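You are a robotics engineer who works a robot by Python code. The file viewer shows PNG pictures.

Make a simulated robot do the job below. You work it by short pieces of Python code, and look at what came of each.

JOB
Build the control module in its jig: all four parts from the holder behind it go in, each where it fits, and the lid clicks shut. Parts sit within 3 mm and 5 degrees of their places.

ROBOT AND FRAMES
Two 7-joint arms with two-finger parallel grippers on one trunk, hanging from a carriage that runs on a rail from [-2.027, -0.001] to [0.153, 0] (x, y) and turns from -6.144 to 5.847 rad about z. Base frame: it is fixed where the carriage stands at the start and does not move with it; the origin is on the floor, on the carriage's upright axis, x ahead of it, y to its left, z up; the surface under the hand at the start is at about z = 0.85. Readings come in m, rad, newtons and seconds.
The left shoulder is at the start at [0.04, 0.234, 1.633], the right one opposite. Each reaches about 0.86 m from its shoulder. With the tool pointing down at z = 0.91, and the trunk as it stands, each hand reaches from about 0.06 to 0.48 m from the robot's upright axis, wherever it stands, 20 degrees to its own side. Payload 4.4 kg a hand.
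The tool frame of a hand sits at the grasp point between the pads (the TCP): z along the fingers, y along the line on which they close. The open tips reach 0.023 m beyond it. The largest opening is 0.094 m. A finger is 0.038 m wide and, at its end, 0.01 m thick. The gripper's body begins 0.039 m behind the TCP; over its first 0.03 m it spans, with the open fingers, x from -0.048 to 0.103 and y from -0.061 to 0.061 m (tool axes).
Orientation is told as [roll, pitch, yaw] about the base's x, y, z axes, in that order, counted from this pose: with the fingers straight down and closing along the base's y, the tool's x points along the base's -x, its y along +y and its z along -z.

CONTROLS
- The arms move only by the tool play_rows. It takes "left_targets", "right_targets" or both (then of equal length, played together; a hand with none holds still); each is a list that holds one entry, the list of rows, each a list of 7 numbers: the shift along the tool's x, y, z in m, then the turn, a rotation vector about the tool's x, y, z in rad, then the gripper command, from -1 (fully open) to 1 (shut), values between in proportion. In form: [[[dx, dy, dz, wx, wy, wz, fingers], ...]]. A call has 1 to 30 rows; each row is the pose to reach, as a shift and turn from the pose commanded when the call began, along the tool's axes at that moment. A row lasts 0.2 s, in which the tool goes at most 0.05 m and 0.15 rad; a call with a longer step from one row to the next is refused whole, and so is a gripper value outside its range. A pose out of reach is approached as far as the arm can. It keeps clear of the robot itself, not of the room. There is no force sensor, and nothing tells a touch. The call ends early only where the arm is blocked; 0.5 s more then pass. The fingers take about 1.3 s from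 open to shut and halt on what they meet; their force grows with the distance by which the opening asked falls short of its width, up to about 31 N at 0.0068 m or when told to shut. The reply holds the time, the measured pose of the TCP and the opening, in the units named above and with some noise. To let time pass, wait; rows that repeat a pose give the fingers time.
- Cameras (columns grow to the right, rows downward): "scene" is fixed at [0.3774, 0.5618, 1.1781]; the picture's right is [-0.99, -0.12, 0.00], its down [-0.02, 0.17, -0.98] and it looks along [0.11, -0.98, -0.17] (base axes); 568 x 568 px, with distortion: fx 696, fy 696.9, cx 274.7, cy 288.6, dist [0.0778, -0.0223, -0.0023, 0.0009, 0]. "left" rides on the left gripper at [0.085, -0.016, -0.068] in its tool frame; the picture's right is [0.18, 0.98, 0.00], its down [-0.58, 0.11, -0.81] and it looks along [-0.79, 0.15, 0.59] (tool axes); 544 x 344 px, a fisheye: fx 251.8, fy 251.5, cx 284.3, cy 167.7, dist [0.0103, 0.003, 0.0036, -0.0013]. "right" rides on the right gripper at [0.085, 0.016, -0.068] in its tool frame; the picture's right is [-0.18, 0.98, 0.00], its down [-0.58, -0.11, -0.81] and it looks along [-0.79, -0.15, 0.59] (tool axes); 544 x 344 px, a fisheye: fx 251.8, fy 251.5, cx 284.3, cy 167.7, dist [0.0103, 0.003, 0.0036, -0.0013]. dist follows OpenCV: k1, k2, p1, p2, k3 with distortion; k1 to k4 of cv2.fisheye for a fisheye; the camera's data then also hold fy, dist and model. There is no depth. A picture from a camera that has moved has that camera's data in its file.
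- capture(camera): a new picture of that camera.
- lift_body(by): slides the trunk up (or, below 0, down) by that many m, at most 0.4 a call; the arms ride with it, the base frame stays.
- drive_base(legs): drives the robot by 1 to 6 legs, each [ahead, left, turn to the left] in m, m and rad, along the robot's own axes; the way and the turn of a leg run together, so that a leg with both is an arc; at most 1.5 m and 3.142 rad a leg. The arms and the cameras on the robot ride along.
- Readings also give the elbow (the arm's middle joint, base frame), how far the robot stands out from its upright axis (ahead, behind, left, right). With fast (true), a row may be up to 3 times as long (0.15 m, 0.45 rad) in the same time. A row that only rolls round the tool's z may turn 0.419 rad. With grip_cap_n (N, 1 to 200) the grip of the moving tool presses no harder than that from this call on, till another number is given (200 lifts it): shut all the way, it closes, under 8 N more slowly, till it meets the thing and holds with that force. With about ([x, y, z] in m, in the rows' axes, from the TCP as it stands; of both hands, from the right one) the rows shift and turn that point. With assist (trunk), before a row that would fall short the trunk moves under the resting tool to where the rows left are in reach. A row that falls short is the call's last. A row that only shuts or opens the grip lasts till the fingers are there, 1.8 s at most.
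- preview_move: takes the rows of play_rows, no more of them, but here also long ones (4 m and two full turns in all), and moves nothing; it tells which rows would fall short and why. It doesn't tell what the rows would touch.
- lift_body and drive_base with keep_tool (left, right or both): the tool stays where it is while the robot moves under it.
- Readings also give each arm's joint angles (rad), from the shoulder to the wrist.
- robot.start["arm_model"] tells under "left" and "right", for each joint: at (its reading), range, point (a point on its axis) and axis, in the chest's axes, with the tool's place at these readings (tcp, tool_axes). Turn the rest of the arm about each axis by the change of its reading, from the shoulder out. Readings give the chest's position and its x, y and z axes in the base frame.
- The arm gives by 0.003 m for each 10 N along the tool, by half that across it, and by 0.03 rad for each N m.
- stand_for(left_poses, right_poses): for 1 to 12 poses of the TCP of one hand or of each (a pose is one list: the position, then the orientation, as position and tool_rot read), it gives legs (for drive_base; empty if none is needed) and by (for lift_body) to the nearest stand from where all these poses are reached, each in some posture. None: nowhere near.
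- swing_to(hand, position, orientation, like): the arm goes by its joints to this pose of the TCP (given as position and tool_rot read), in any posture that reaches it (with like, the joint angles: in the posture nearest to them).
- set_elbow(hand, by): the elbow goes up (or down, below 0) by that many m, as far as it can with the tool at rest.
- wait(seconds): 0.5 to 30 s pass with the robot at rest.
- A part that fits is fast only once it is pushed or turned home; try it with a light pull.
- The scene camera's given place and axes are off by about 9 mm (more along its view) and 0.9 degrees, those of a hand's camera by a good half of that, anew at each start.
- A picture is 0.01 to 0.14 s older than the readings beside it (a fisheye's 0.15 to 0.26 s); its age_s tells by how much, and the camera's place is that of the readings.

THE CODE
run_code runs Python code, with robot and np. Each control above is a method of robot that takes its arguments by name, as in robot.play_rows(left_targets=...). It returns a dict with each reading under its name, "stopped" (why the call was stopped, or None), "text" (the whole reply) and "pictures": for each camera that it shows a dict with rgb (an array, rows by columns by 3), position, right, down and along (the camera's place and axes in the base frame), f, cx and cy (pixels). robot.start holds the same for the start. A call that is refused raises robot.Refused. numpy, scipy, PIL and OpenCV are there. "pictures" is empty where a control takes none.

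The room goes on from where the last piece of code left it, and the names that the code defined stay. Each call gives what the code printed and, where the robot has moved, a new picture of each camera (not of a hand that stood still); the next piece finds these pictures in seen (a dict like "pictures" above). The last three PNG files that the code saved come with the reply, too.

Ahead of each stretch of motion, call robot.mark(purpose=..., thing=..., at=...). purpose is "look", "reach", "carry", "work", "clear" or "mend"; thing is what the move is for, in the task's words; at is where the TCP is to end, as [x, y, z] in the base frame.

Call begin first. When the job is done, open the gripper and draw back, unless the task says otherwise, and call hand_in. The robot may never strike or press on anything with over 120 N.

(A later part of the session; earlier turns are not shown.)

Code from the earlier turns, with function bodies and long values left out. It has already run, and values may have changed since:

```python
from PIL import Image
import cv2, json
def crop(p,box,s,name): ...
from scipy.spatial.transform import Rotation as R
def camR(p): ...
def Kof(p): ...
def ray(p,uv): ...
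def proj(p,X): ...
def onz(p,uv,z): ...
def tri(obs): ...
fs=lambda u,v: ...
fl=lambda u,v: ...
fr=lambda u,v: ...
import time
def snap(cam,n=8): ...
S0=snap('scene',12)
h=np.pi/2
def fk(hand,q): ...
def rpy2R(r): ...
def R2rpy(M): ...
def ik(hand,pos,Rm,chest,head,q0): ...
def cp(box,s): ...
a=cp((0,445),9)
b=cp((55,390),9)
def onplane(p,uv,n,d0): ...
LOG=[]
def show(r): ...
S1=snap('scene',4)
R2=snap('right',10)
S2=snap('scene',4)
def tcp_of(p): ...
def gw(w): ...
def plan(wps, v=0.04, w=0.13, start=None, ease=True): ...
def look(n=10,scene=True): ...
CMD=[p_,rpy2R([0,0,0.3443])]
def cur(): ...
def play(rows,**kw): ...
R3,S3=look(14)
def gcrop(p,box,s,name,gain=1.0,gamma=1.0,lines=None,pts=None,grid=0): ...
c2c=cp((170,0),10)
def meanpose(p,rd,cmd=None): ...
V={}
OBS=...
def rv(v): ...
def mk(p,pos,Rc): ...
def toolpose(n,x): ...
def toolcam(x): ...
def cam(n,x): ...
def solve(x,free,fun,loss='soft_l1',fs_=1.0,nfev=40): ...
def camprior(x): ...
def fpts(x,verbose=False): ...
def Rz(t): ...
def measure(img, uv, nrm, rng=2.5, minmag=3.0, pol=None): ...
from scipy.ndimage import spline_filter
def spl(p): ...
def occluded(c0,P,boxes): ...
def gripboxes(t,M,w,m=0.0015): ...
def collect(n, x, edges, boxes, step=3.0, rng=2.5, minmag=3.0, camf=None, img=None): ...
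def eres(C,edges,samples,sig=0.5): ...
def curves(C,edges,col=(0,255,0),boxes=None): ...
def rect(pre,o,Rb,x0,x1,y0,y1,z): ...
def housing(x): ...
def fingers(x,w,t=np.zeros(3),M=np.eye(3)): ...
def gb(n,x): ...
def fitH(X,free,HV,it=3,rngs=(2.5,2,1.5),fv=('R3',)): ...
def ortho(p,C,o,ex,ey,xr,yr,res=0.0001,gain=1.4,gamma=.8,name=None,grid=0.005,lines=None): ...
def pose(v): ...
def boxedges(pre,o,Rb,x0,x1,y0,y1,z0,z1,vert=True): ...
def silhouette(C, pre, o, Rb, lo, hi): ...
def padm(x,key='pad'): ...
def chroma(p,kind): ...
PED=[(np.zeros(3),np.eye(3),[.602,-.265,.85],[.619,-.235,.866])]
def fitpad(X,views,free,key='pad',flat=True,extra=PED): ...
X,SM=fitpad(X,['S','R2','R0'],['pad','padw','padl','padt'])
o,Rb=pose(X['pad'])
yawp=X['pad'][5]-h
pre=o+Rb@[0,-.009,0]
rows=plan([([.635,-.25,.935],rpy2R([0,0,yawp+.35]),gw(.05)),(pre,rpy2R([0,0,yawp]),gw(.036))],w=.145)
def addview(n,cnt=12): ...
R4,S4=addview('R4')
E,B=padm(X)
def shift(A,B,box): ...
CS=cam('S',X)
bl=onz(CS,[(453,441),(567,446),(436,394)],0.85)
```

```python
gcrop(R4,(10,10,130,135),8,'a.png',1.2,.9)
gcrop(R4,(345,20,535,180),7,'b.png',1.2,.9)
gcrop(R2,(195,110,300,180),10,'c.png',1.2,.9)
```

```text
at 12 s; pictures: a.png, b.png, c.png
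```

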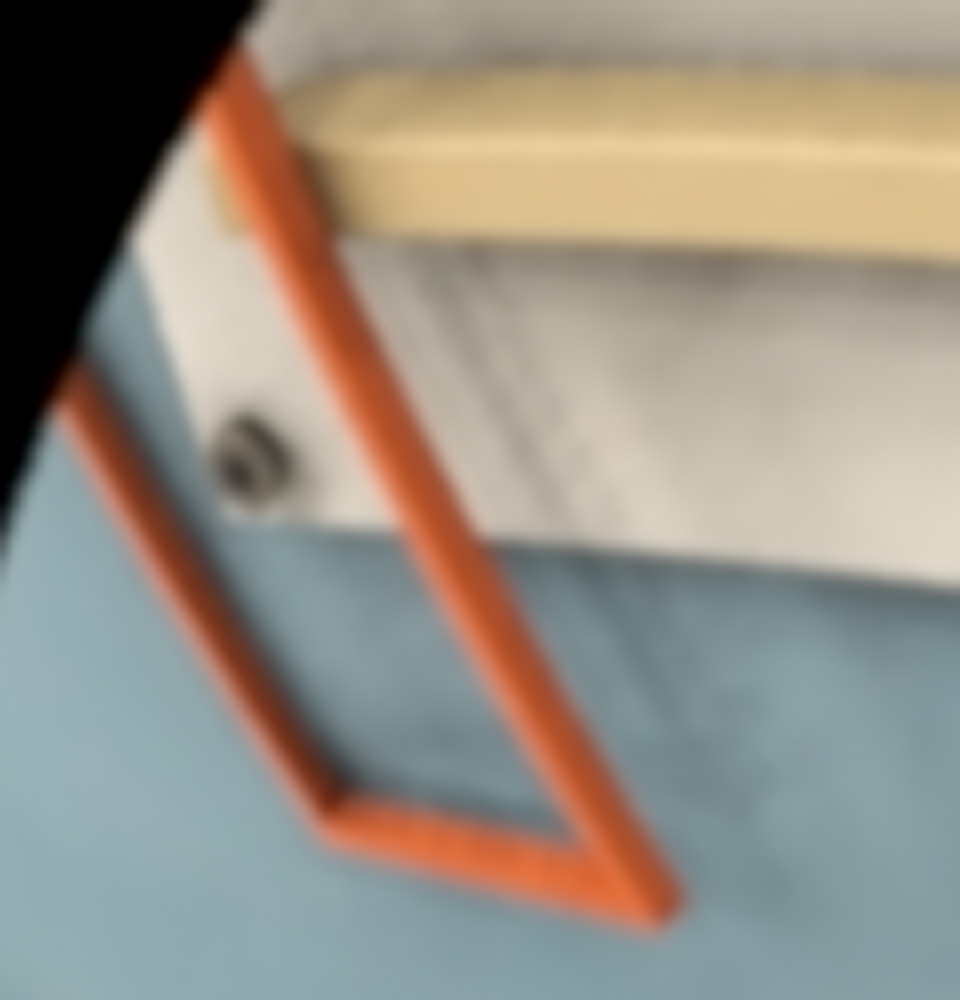

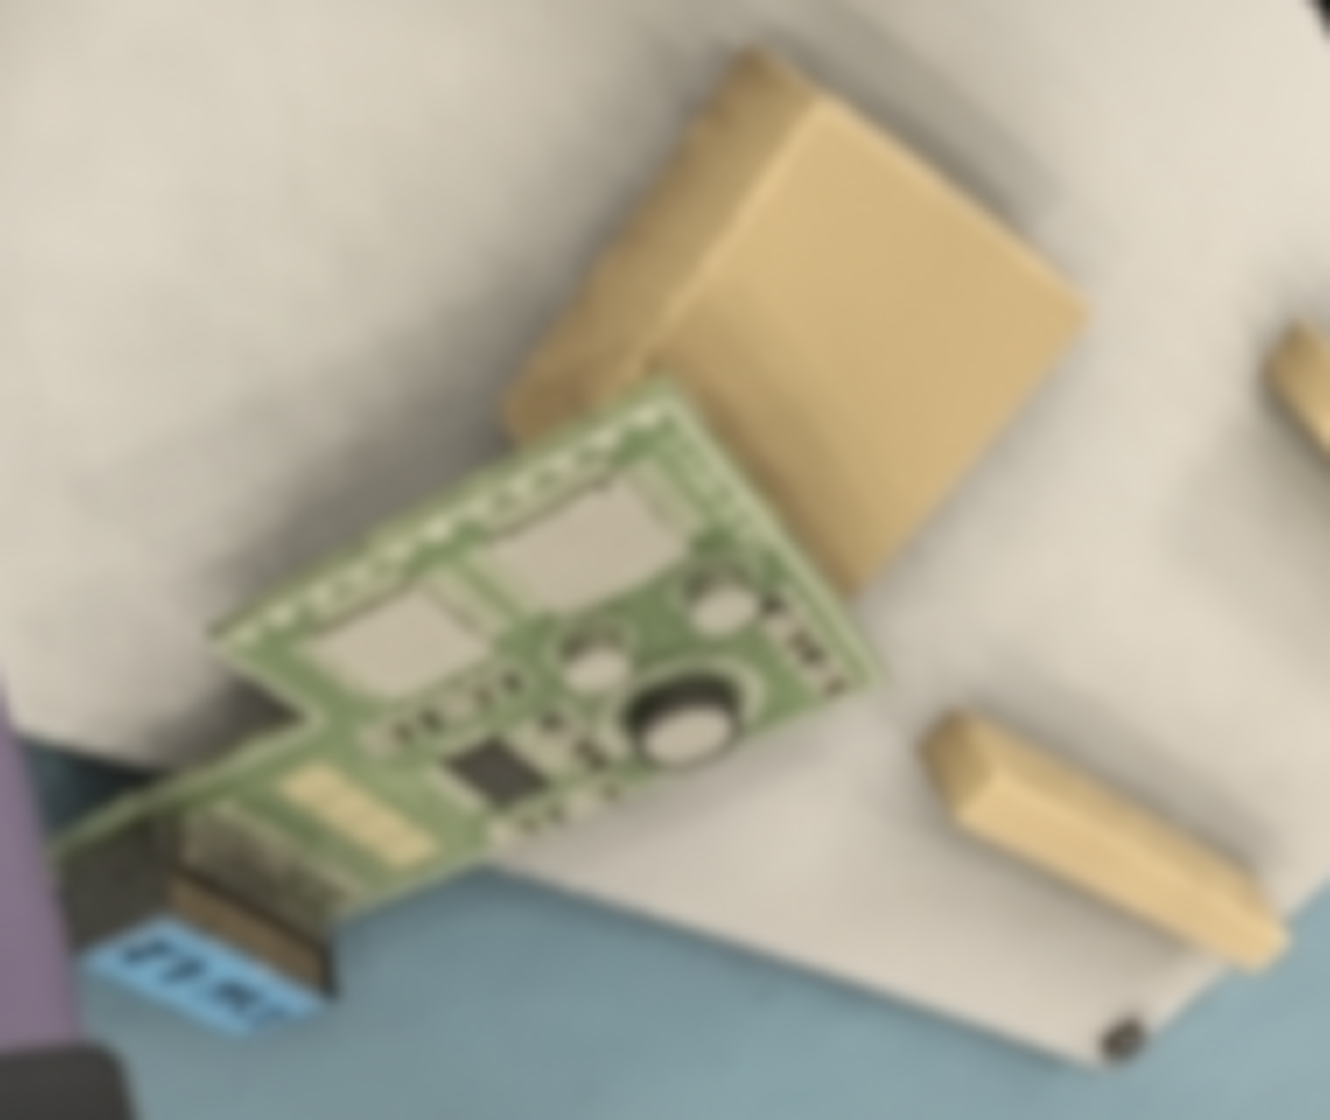

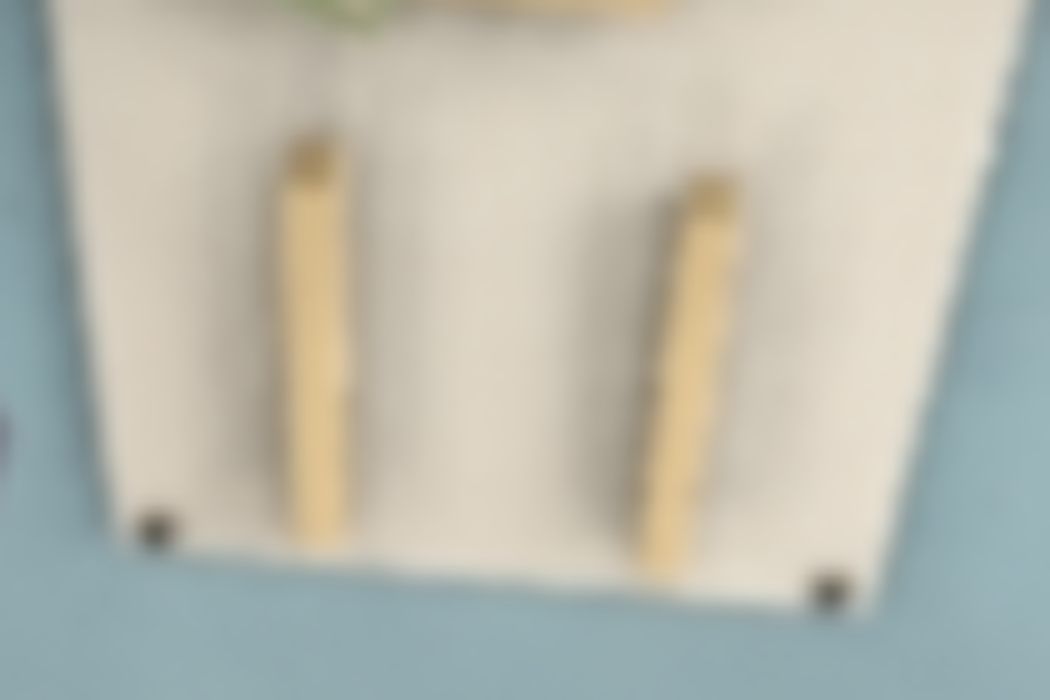

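```python
c4a=cp((10,10),8); c4b=cp((345,20),7); c2d=cp((195,110),10); c4=cp((100,0),4.5)
OBS['H2'].append(('R4',c4a(240,466)))
OBS['H3']=[('R4',c4b(1124,1042)),('R2',c2d(155,530))]
OBS['p1'].append(('R4',c4(865,465))); OBS['p2'].append(('R4',c4(690,499)))
OBS.update({'q1':[('R4',c4b(662,385)),('R2',c2c(752,872))],'q2':[('R4',c4b(885,683)),('R2',c2c(620,1135)),('S',b(137,213))],
'q3':[('R4',c4b(212,645)),('R2',c2c(432,712))],'q4':[('R4',c4b(310,720)),('R2',c2c(390,803))],'q5':[('R2',c2c(143,680)),('S',b(687,180))],
'k1':[('R4',c4b(168,918)),('R2',c2c(203,785)),('S',b(612,113))],'k2':[('R4',c4b(332,1000)),('R2',c2c(155,962)),('S',b(452,102))],
'k3':[('R4',c4b(248,1038)),('R2',c2c(75,920))],'k4':[('R4',c4b(80,965)),('R2',c2c(115,757)),('S',b(672,107))],
'cap':[('R4',c4b(688,735)),('R2',c2c(515,1040))],'chip':[('R4',c4b(495,772)),('R2',c2c(405,945))]})
OBS['g1'].append(('R4',c4a(660,932))); OBS['g2'].append(('R4',c4a(325,848)))
OBS.pop('Smm')
for k,o in OBS.items(): X[k]=tri([(cam(n,X),uv) for n,uv in o])[0]
V['SR2']=S2; S2['hand']='R2'; V['SR3']=S3; S3['hand']='R3'; V['SR1']=S1; S1['hand']='R1'; V['SR0']=dict(S0); V['SR0']['hand']='R0'
X.update(ft=.0096,hold=np.array([.651,-.2475,0.]),holdw=.206,holdl=.069)
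def fingsil(x,n,C=None):
    t,M=toolpose(n,x); w=V[n]['w']; E={};B=[]
    for s,nm in((1,'P'),(-1,'M')):
        ys=sorted([s*(w/2+x['fo']),s*(w/2+x['ft'])]); e,bb=boxedges(nm,t,M,-x['fw'],x['fw'],ys[0],ys[1],.003,x['fz']); E.update(e); B+=bb
    return E,B
def fingnames(x,n,C):
    E,B=fingsil(x,n); N=[]
    for nm,bb in zip('PM',B):
        N+=[k for k in silhouette(C,nm,*bb) if k[1]!='B' and k not in('PT+y','MT-y')]
    return {k:E[k] for k in N},B
def holder(x):
    o=np.array([x['hold'][0],x['hold'][1],0]); return rect('ho',o,Rz(x['hold'][2]),-x['holdw'],x['holdw'],-x['holdl'],x['holdl'],x['zp'])
def purple(p):
    if 'chp' not in p:
        f=p['f32'].astype(float); p['chp']=np.stack([spline_filter(2*(f[...,0]+f[...,2]-2*f[...,1]),3,mode='nearest')]*3,-1)
    return p['chp']
X=solve(X,['he','sc']+['d'+n for n in V if n[0]=='R']+list(OBS),lambda x:np.r_[fpts(x),camprior(x)],fs_=2.)
fpts(X,True)
for k in ['he','sc','dR0','dR1','dR2','dR3','dR4']: print(k,X[k]*1000,X['_sd'][k].round(1))
ims=[]
for n in('R0','R2','R3','R4'):
    C=cam('S',X); E,B=fingnames(X,n,C); u,v=proj(C,toolpose(n,X)[0])[0].astype(int); u=max(u,60)
    ims.append(gcrop(V['S'+n],(u-60,v-25,u+60,v+45),5.5,None,1.3,.9,curves(C,E,boxes=B)))
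Image.fromarray(np.vstack([np.hstack(ims[:2]),np.hstack(ims[2:])])).save('a.png')
```

```text
J1 [0.6065 0.0102 0.8618] [[0.2, 0.2], [0.3, -0.2], [-0.0, 1.6], [0.0, 0.1]]
J2 [ 0.6063 -0.1323  0.8619] [[0.2, 0.0], [0.0, -0.0], [-0.1, 0.4]]
J3 [ 0.7197 -0.1328  0.8613] [[0.2, 0.1], [-0.3, 0.1], [0.4, 0.3]]
B0 [ 0.6335 -0.1061  0.8803] [[-0.6, 0.1], [0.3, -0.3], [0.4, 0.6]]
B2 [ 0.6521 -0.0648  0.8789] [[0.7, 0.2], [-0.3, 0.4], [-0.5, -0.3]]
Wpp [ 0.6922 -0.0149  0.881 ] [[-0.3, -0.1], [0.2, 0.1], [-0.6, -0.2]]
Wmp [ 0.6341 -0.017   0.8803] [[-0.4, -0.2], [-0.2, 0.3], [-0.4, -1.1], [0.2, -1.0]]
Wpm [ 0.6934 -0.1056  0.8799] [[0.1, 0.1], [-0.2, -0.2], [0.7, 0.0], [0.4, 0.1]]
Smp [ 0.6294 -0.0118  0.8713] [[-0.4, -0.1], [0.3, -0.1]]
l1 [ 0.6375 -0.2013  0.8711] [[0.6, 0.2], [-0.3, 0.3], [0.5, 0.4]]
l2 [ 0.636  -0.1498  0.8635] [[0.2, 0.0], [0.0, -0.1], [-0.0, 0.4]]
l3 [ 0.6677 -0.1497  0.8637] [[-0.4, -0.2], [0.1, -0.3], [-0.1, -0.4]]
l4 [ 0.6685 -0.2006  0.8716] [[-0.1, -0.1], [-0.4, 0.0], [0.5, -0.3]]
p1 [ 0.6273 -0.3067  0.8643] [[-0.4, 0.2], [0.1, -0.5], [0.5, -0.2], [0.0, 0.4]]
p2 [ 0.6071 -0.3178  0.8645] [[-0.3, 0.0], [0.2, -0.7], [-0.2, 0.8], [0.0, 0.1]]
H1 [ 0.4526 -0.1881  0.859 ] [[0.2, 0.1], [-0.0, 0.3]]
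H2 [ 0.4524 -0.3107  0.8582] [[-0.2, 0.3], [0.0, -0.0], [-0.1, 0.1]]
Pmp [0.5991 0.0183 0.8591] [[0.0, -0.1], [-0.3, -0.1], [0.3, 0.1], [0.3, -0.6]]
g1 [ 0.4988 -0.3458  0.8723] [[-0.5, -0.4], [-0.7, -0.1], [-0.2, -0.3]]
g2 [ 0.4375 -0.362   0.8543] [[-0.4, -0.8], [-0.4, -0.6], [0.0, -0.4]]
g3 [ 0.4123 -0.2673  0.855 ] [[0.4, 0.1], [-0.0, 0.6]]
g4 [ 0.4734 -0.2504  0.8705] [[-0.2, -0.1], [-0.0, -0.3]]
H3 [ 0.8724 -0.3105  0.8592] [[-0.1, 0.0], [0.1, 0.1]]
q1 [ 0.6888 -0.2536  0.8765] [[0.0, 0.0], [-0.0, -0.0]]
q2 [ 0.738  -0.2696  0.8732] [[-0.1, -0.1], [-0.1, 0.6], [0.2, 0.1]]
q3 [ 0.6741 -0.2941  0.8688] [[0.1, 0.0], [-0.0, -0.2]]
q4 [ 0.6897 -0.3004  0.8663] [[0.1, 0.0], [-0.0, -0.2]]
q5 [ 0.6794 -0.3344  0.8575] [[0.0, 0.3], [0.3, 0.2]]
k1 [ 0.6863 -0.3234  0.8717] [[0.1, -0.3], [-0.3, 0.9], [0.7, 0.0]]
k2 [ 0.7154 -0.3334  0.8685] [[0.4, 0.3], [-0.1, -0.5], [0.3, 0.4]]
k3 [ 0.712  -0.345   0.8658] [[-0.0, -0.0], [0.0, 0.1]]
k4 [ 0.6829 -0.3348  0.8696] [[-0.4, -0.2], [-0.0, 0.1], [-0.7, -0.4]]
cap [ 0.7217 -0.2836  0.873 ] [[0.0, 0.0], [-0.0, -0.0]]
chip [ 0.7119 -0.2993  0.8667] [[0.1, 0.0], [-0.1, -0.2]]
fing [[0.8, -0.1], [1.3, 1.1], [-0.6, -1.2], [-0.9, 2.0]]
sf [[0.2, 0.2], [0.1, -0.0], [0.3, -0.3]]
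he [-8.2949  5.1785  2.4495 -1.4591  4.9514  5.4092] [0.4 0.3 0.4 1.8 2.  1.9]
sc [ 0.4842 -6.8157 -1.2401 10.2101  0.6936  0.3897] [2.2 2.6 2.6 3.1 2.5 2.3]
dR0 [ 0.0845 -0.4428  0.0822 -0.476  -0.2309 -0.3449] [0.5 0.5 0.5 1.  1.  1. ]
dR1 [-0.1953  0.5793 -0.226   0.3607  0.3096  0.5499] [0.4 0.5 0.5 0.9 0.9 1. ]
dR2 [ 0.0727 -0.1166  0.1426  0.1255  0.1705 -0.3765] [0.3 0.4 0.4 0.9 0.9 0.9]
dR3 [-0.0305 -0.6751  0.0927 -0.1532 -0.053  -0.0114] [0.4 0.5 0.4 1.  1.  1. ]
dR4 [ 0.0632  0.7473 -0.0891  0.1937 -0.1611 -0.2029] [0.4 0.5 0.4 1.  1.  1. ]
at 12 s; pictures: a.png
```

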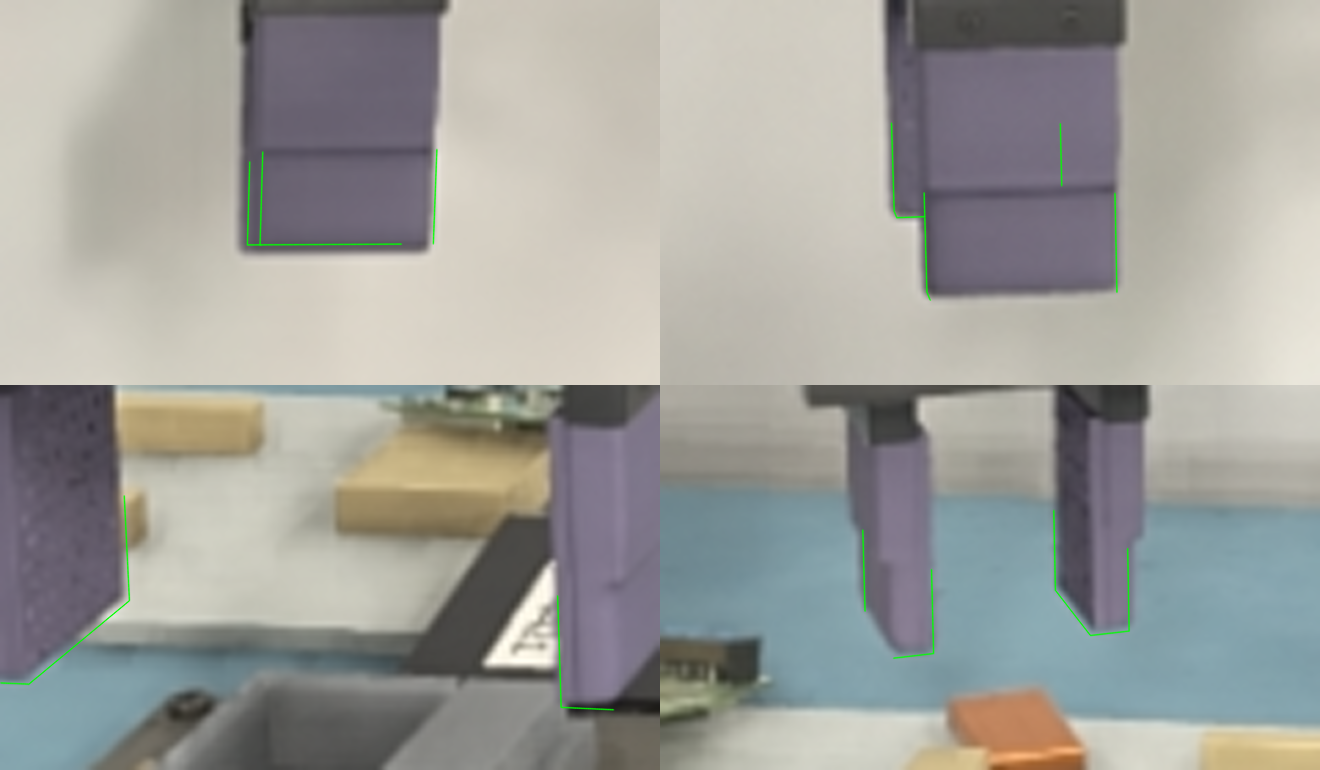

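```python
X['pad']=np.array([.6075,-.2935,.8642,0,0,.48]); X['zh']=.8565; X['zp']=.859
for k in('zr','zs','zb','zf'): X[k]+=.002
X['hy']=-.061; X['hx']=.663; X['hyaw']=0.
def holder(x):
    o=np.array([x['hold'][0],x['hold'][1],0]); return rect('ho',o,Rz(x['hold'][2]),-x['holdw'],x['holdw'],-x['holdl'],x['holdl'],x['zh'])
X.update(hold=np.array([.6624,-.2494,0.]),holdw=.218,holdl=.0693)
FING=[]
def fpts(x,verbose=False):
    C={n:cam(n,x) for n in V if n[0]=='R' or n=='S'}; r=[]
    for n in C:
        ks=[(k,uv) for k,o in OBS.items() for m,uv in o if m==n]
        if ks:
            e=proj(C[n],[x[k] for k,_ in ks])-np.array([uv for _,uv in ks]); r.append(e.ravel())
            if verbose: print(n,'rms',np.sqrt((e**2).mean()).round(2))
    return np.concatenate(r)/0.5
SFV=['R0','R1','R2','R3','R4']; HFV=['R3','R4']; PADV=['S','R2','R4']
def fitall(X,rngs=(2.5,1.5),extra=[]):
    for rng in rngs:
        CS=cam('S',X); SFm={}
        for n in SFV:
            E,B=fingnames(X,n,CS); SFm[n]=collect('S'+n,X,E,B,step=2.5,rng=rng,camf=CS)
        FM={n:collect(n,X,fingers(X,V[n]['w']),[],rng=rng,camf=toolcam(X)) for n in HFV}
        E,B=padm(X); PM={}
        for n in PADV:
            N=silhouette(cam(n,X),'p',*B[0]); PM[n]=collect(n,X,{k:E[k] for k in N},B+PED+gb(n,X),rng=rng,step=2,img=chroma(V[n],'r'))
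        def fun(x):
            CS=cam('S',x); tc=toolcam(x); Ep,_=padm(x)
            return np.concatenate([fpts(x),camprior(x),[(x['fw']-.019)/.001,(x['fz']-.023)/.0003,x['fo']/.0004,(x['padt']-.006)/.001,(x['ft']-.0098)/.0004],x['pad'][3:5]/.002]
              +[eres(CS,fingsil(x,n)[0],SFm[n],.5) for n in SFV]+[eres(tc,fingers(x,V[n]['w']),FM[n],.4) for n in HFV]+[eres(cam(n,x),Ep,PM[n],.5) for n in PADV])
        X=solve(X,['he','sc','fw','fz','fo','ft','pad','padw','padl','padt']+['d'+n for n in V if n[0]=='R']+list(OBS),fun,fs_=1.5,nfev=10)
    return X,SFm,FM,PM
t0=time.time(); X,SFm,FM,PM=fitall(X); print(time.time()-t0); fpts(X,True)
for k in ['he','sc','dR0','dR1','dR2','dR3','dR4','fw','fz','fo','ft','pad','padw','padl','padt','p1','p2','H1','H2','H3','J1','Pmp','B0','Wpp','Wmp','Wpm']: print(k,np.round(X[k]*1000,2),X['_sd'][k].round(1))
E,B=padm(X)
gcrop(R4,(190,10,340,170),7,'a.png',1.2,.9,curves(cam('R4',X),E,boxes=B)+curves(toolcam(X),fingers(X,R4['w'])),np.concatenate([s[2] for s in PM['R4']+FM['R4']]))
Ef,Bf=fingnames(X,'R4',cam('S',X))
gcrop(S4,(135,370,210,440),14,'b.png',1.2,.9,curves(cam('S',X),E,boxes=B)+curves(cam('S',X),Ef,boxes=Bf),np.concatenate([s[2] for s in PM['S']+SFm['R4']]))
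```

```text
12.368829011917114
R0 rms 0.47
R1 rms 0.41
R2 rms 0.4
R3 rms 0.31
S rms 0.36
R4 rms 0.2
he [-8.63  6.08  1.39  1.79  1.04  5.53] [0.3 0.2 0.4 1.7 1.7 1.3]
sc [ 0.83 -3.32 -1.26 11.84  2.43 -0.91] [1.3 1.2 2.1 2.5 1.5 1.3]
dR0 [ 0.15 -0.35 -0.2  -0.49 -0.47  0.12] [0.4 0.5 0.4 1.  0.9 1. ]
dR1 [-0.17  1.03 -0.38  0.97 -0.63  0.6 ] [0.3 0.6 0.4 1.2 0.9 1. ]
dR2 [-0.02  0.08  0.43 -0.04  0.63 -0.76] [0.3 0.4 0.4 0.9 1.  1. ]
dR3 [ 0.7  -0.78  0.22 -0.35  0.54  0.43] [0.5 0.6 0.4 1.  1.1 1. ]
dR4 [-0.65  0.19 -0.04  0.28  0.22 -0.18] [0.4 0.4 0.4 1.  1.  0.9]
fw 18.96 [0.1]
fz 22.99 [0.3]
fo 0.7 [0.1]
ft 10.56 [0.2]
pad [ 606.5  -293.58  865.02   -0.22   -0.15  472.35] [0.4 0.4 0.7 2.  2.  5.7]
padw 11.44 [0.1]
padl 21.51 [0.2]
padt 6.63 [0.4]
p1 [ 626.96 -307.34  864.35] [0.5 0.7 1. ]
p2 [ 606.6  -318.36  864.69] [0.5 0.7 0.9]
H1 [ 451.78 -188.38  858.97] [0.7 1.  0.8]
H2 [ 451.13 -310.94  858.76] [0.6 0.6 0.7]
H3 [ 871.69 -311.49  859.23] [4.1 1.5 2.2]
J1 [606.65  10.98 861.45] [0.6 0.7 0.7]
Pmp [599.13  19.05 858.69] [0.6 0.8 0.7]
B0 [ 633.58 -105.82  880.11] [0.5 0.6 0.7]
Wpp [692.69 -14.36 880.77] [0.7 0.7 0.7]
Wmp [634.3  -16.25 880.01] [0.6 0.7 0.7]
Wpm [ 693.92 -105.51  879.68] [0.6 0.6 0.7]
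at 12 s; pictures: a.png, b.png
```

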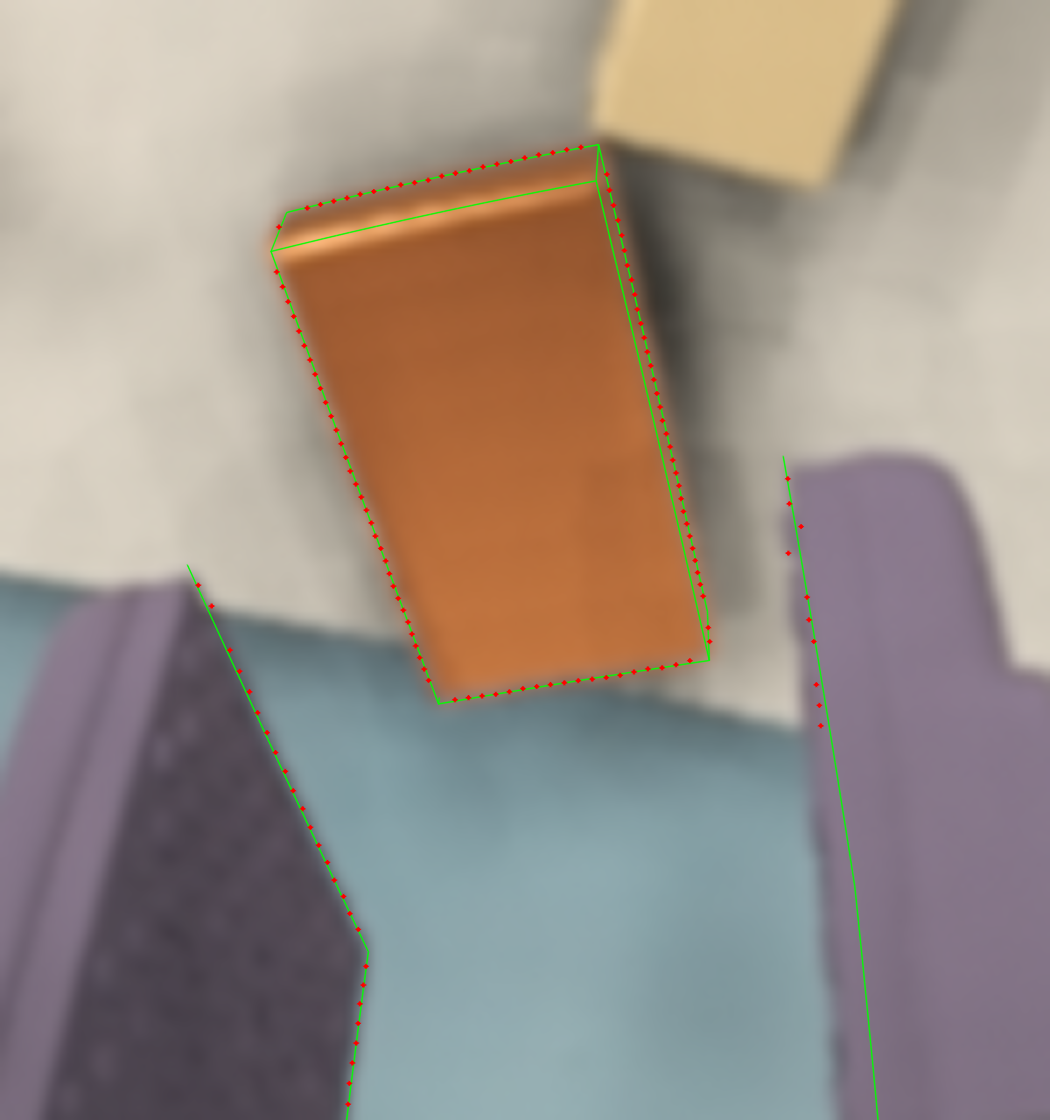

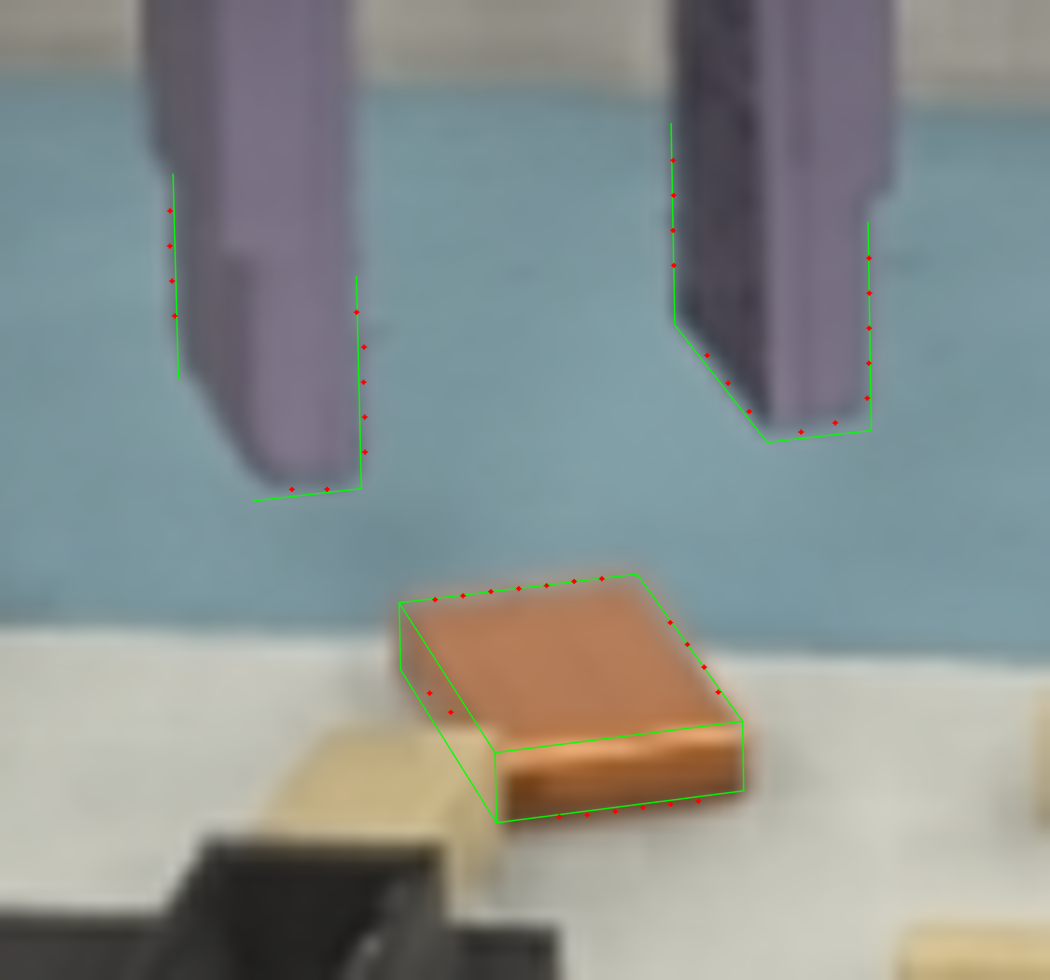

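```python
LIDB=[(np.zeros(3),np.eye(3),[.58,-.215,.85],[.69,-.135,.89]),(np.zeros(3),np.eye(3),[.67,-.35,.85],[.745,-.25,.88]),(np.zeros(3),np.eye(3),[.585,-.32,.85],[.63,-.265,.867])]
for rng in(3,2):
    E=holder(X); HM={}
    for n in('S','R0','R1','R2','R4'):
        C=cam(n,X); c=C['position']; ks=[k for k in E if not((k=='ho-x' and c[0]<.444) or (k=='ho+y' and c[1]>-.18) or (k=='ho-y' and c[1]<-.319))]
        HM[n]=collect(n,X,{k:E[k] for k in ks},LIDB+gb(n,X),rng=rng,step=4,minmag=6)
    X=solve(X,['hold','holdw','holdl','zh'],lambda x:np.concatenate([eres(cam(n,x),holder(x),HM[n]) for n in HM]))
print([(k,np.round(X[k]*1000,2),X['_sd'][k].round(2)) for k in['hold','holdw','holdl','zh']])
for n in HM: print(n,[(s[0],len(s[1]),round(float(np.median(eres(cam(n,X),holder(X),[s],1)/np.minimum(1,s[4]/10)/min(1,np.sqrt(5/len(s[1]))))),2)) for s in HM[n]])
CS=cam('S',X)
print('holder near edge',onplane(CS,[fs(1168,382),fs(1167,395)],[0,1,0],X['hold'][1]+X['holdl']))
print('jig near edge',onplane(CS,[a(818,942),a(822,1008)],[0,1,0],X['Pmp'][1]))
gcrop(S0,(150,395,310,480),8,'a.png',1.2,.9,curves(CS,holder(X))+curves(CS,padm(X)[0]))
```

```text
[('hold', array([ 662.77, -249.47,   -3.46]), array([0.26, 0.17, 0.99])), ('holdw', np.float64(217.68), array([0.51])), ('holdl', np.float64(69.46), array([0.2])), ('zh', np.float64(857.24), array([0.31]))]
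S [('ho-y', 46, -0.04)]
R0 [('ho+x', 11, -0.04), ('ho+y', 5, 0.11)]
R1 [('ho-y', 21, -0.33), ('ho+x', 15, -0.0), ('ho+y', 23, 0.0)]
R2 [('ho-y', 26, 0.03), ('ho+x', 18, 0.11), ('ho+y', 29, -0.07)]
R4 [('ho-y', 60, 0.16), ('ho+x', 10, -0.15), ('ho-x', 11, -0.09)]
holder near edge [[ 0.4435 -0.18    0.8557]
 [ 0.4437 -0.18    0.8518]]
jig near edge [[0.5989 0.0191 0.8585]
 [0.5988 0.0191 0.8519]]
at 12 s; pictures: a.png
```

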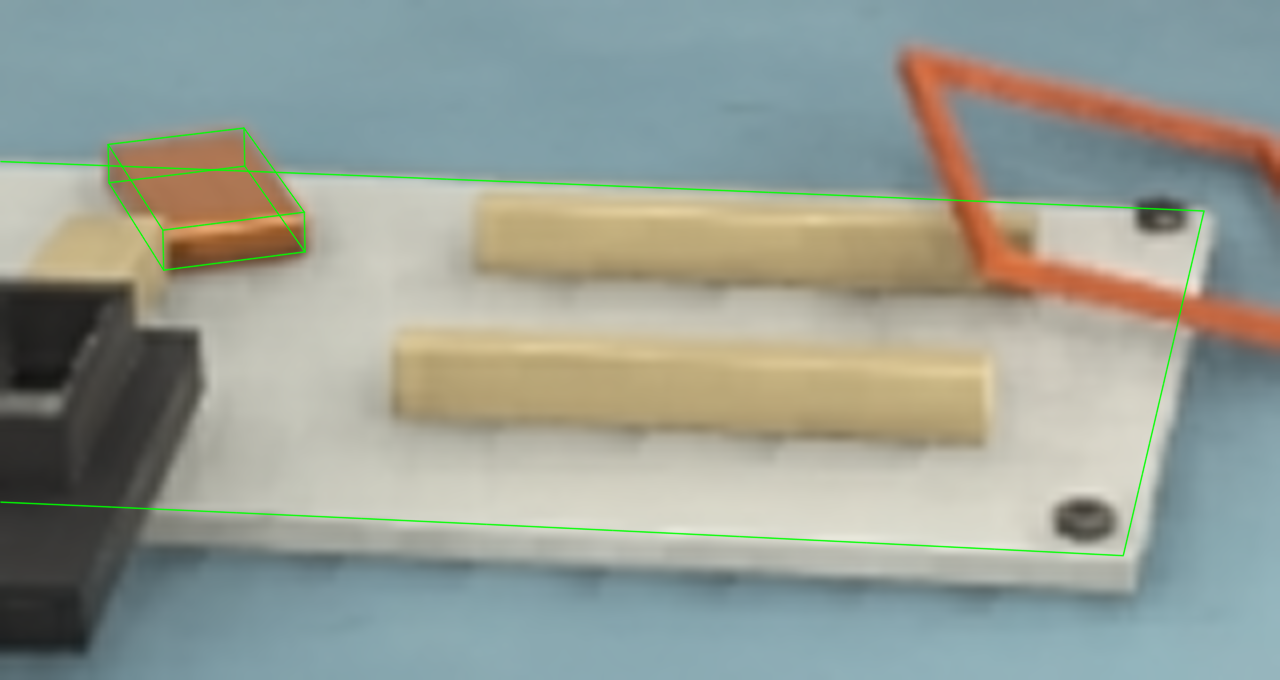

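```python
def rel(n,pt,Mt):
    # commanded pose that brings the hand, measured in view n, to (pt,Mt)
    t,M=toolpose(n,X); c,Mc=V[n]['cmd']; return c+(np.array(pt)-t), Mt@M.T@Mc
o,Rb=pose(X['pad']); yawp=X['pad'][5]-h
g=o+Rb@[0,-.0095,0]; g[2]=.8835
pc,Mc=rel('R4',g,rpy2R([0,0,yawp])); print(pc,R2rpy(Mc))
rows=plan([(pc+[0,0,.010],Mc,gw(.033),.012),(pc,Mc,gw(.031),.006)])
rows+= [rows[-1][:6]+[gw(.031)],rows[-1][:6]+[1.0]]
r=play(rows,grip_cap_n=15)
R5,S5=addview('R5')
E,B=padm(X)
gcrop(R5,(190,30,360,190),7,'a.png',1.2,.9,curves(cam('R5',X),E,boxes=B)+curves(toolcam(X),fingers(X,R5['w'])))
gcrop(S5,(135,380,210,450),14,'b.png',1.2,.9)
```

```text
[ 0.6116 -0.3035  0.8847] [-0.0009 -0.0041 -1.1002]
stopped None | t 14.0 | pos [0.6103, -0.3017, 0.8828] rot [-0.004, 0.001, -1.102] w 0.0236 | elbow [0.2976, -0.3161, 1.1341] q [-0.11, 0.293, 0.223, 1.419, 0.314, -1.388, 1.183]
cmd [ 0.6116 -0.3035  0.8847] [-0.0009 -0.0041 -1.1002] | read-cmd mm [-1.3  1.8 -1.9] cam-cmd mm [nan nan nan] chest [0.1492, 0.0004, 1.4935]
tcp [ 0.6117 -0.3017  0.8838] [-0.0029  0.0011 -1.1015]
R5 mean-cmd mm [-0.7  1.8 -1.4] rot mrad [ 3.4  4.6 -1.6]
at 14 s; pictures: scene, right, a.png, b.png
```

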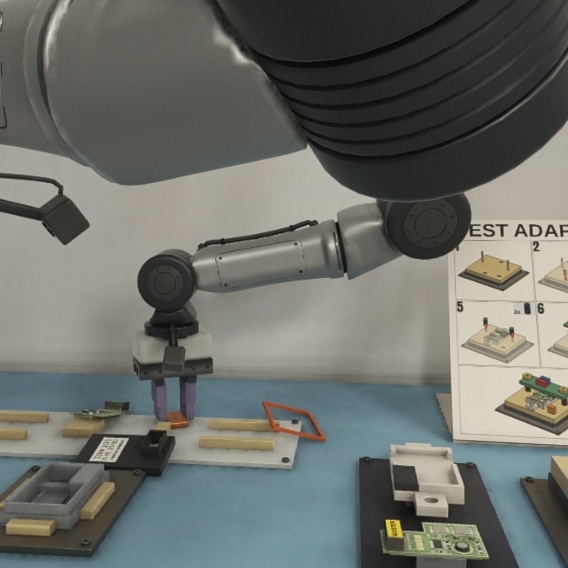

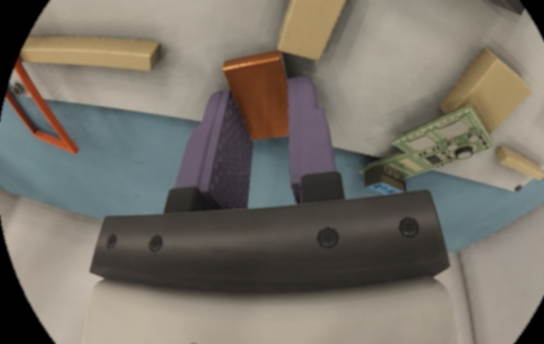

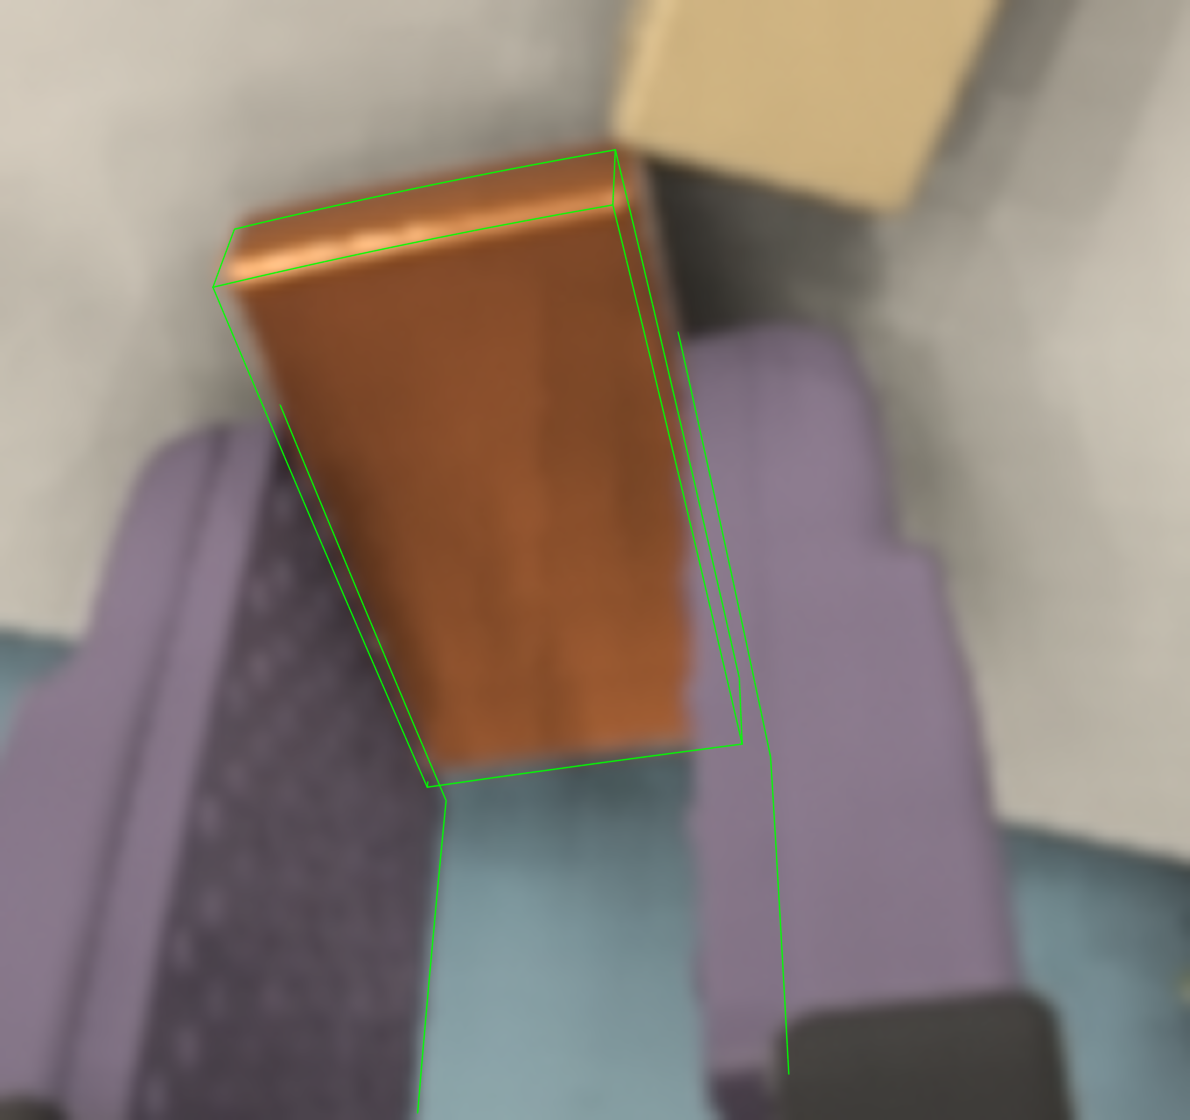

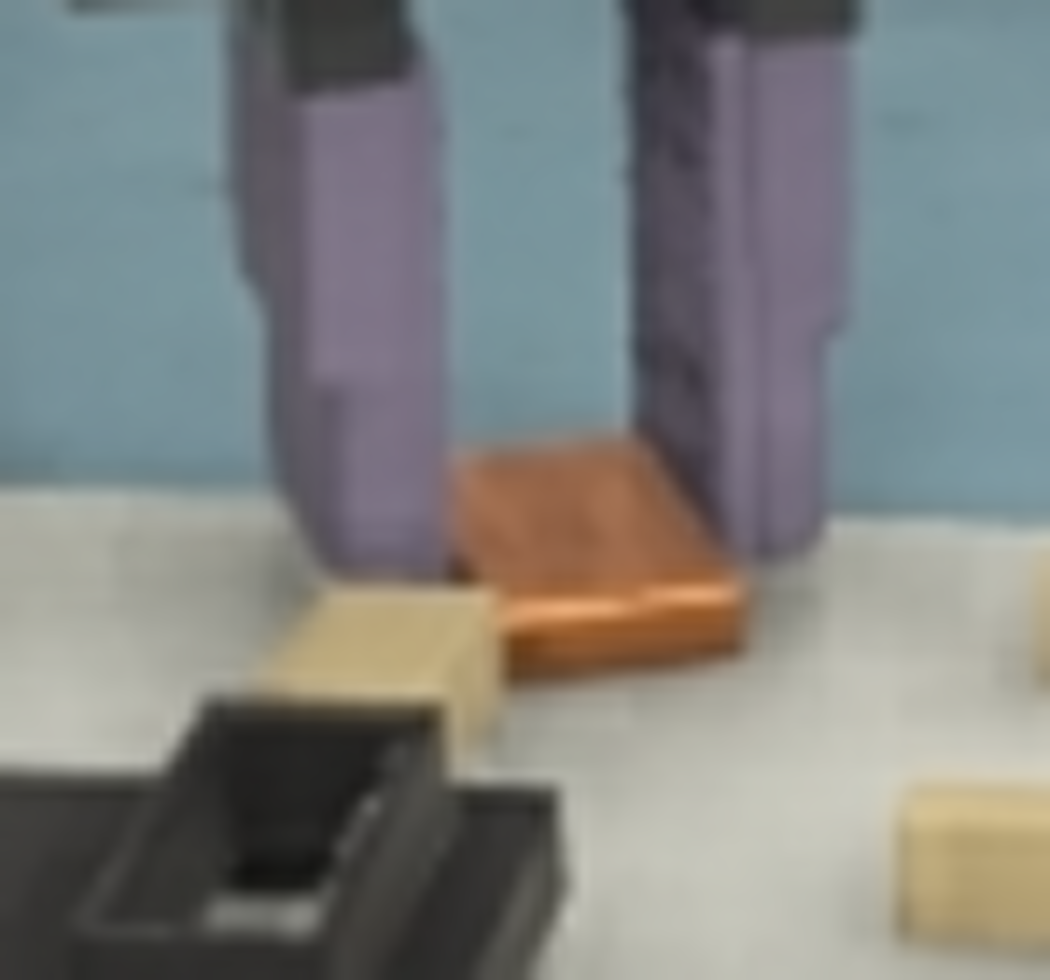

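```python
hx,hy=.6636,-.0605
tgt=np.array([hx+.0055,hy+.0188,.916]); Mt=rpy2R([0,0,h])
robot.mark(purpose='carry',thing='orange pad',at=[float(tgt[0]),float(tgt[1]),0.895])
p0,M0=cur(); off=np.array([-.0005,.0012,-.0005])
rows=plan([(p0+[0,0,.025],M0,1.,.015),(p0+[.003,.02,.055],rpy2R([0,0,-.85]),1.),(tgt-off+[0,-.012,.022],rpy2R([0,0,h-.15]),1.),(tgt-off,Mt,1.,.015)],w=.14); print(len(rows))
print(robot.preview_move(right_targets=[rows])['text'])
r=play(rows)
R6,S6=addview('R6',14)
E,B=housing(X)
gcrop(R6,(160,0,390,170),5.5,'a.png',1.5,.8)
gcrop(S6,(0,410,150,560),8,'b.png',1.4,.9)
```

```text
23
every row is in reach
stopped None | t 19.1 | pos [0.6689, -0.0423, 0.9163] rot [0.001, -0.002, 1.571] w 0.0234 | elbow [0.4541, -0.2727, 1.1728] q [0.394, 0.396, -0.761, 1.272, 0.567, -1.347, -0.695]
cmd [ 0.6696 -0.0429  0.9165] [0.     0.     1.5708] | read-cmd mm [-0.7  0.6 -0.2] cam-cmd mm [nan nan nan] chest [0.1493, 0.0002, 1.4935]
tcp [ 0.6698 -0.0428  0.9163] [-0.0002 -0.0009  1.5698]
R6 mean-cmd mm [-0.2  0.4 -0.2] rot mrad [ 1.5  0.4 -0.4]
at 19 s; pictures: scene, right, a.png, b.png
```

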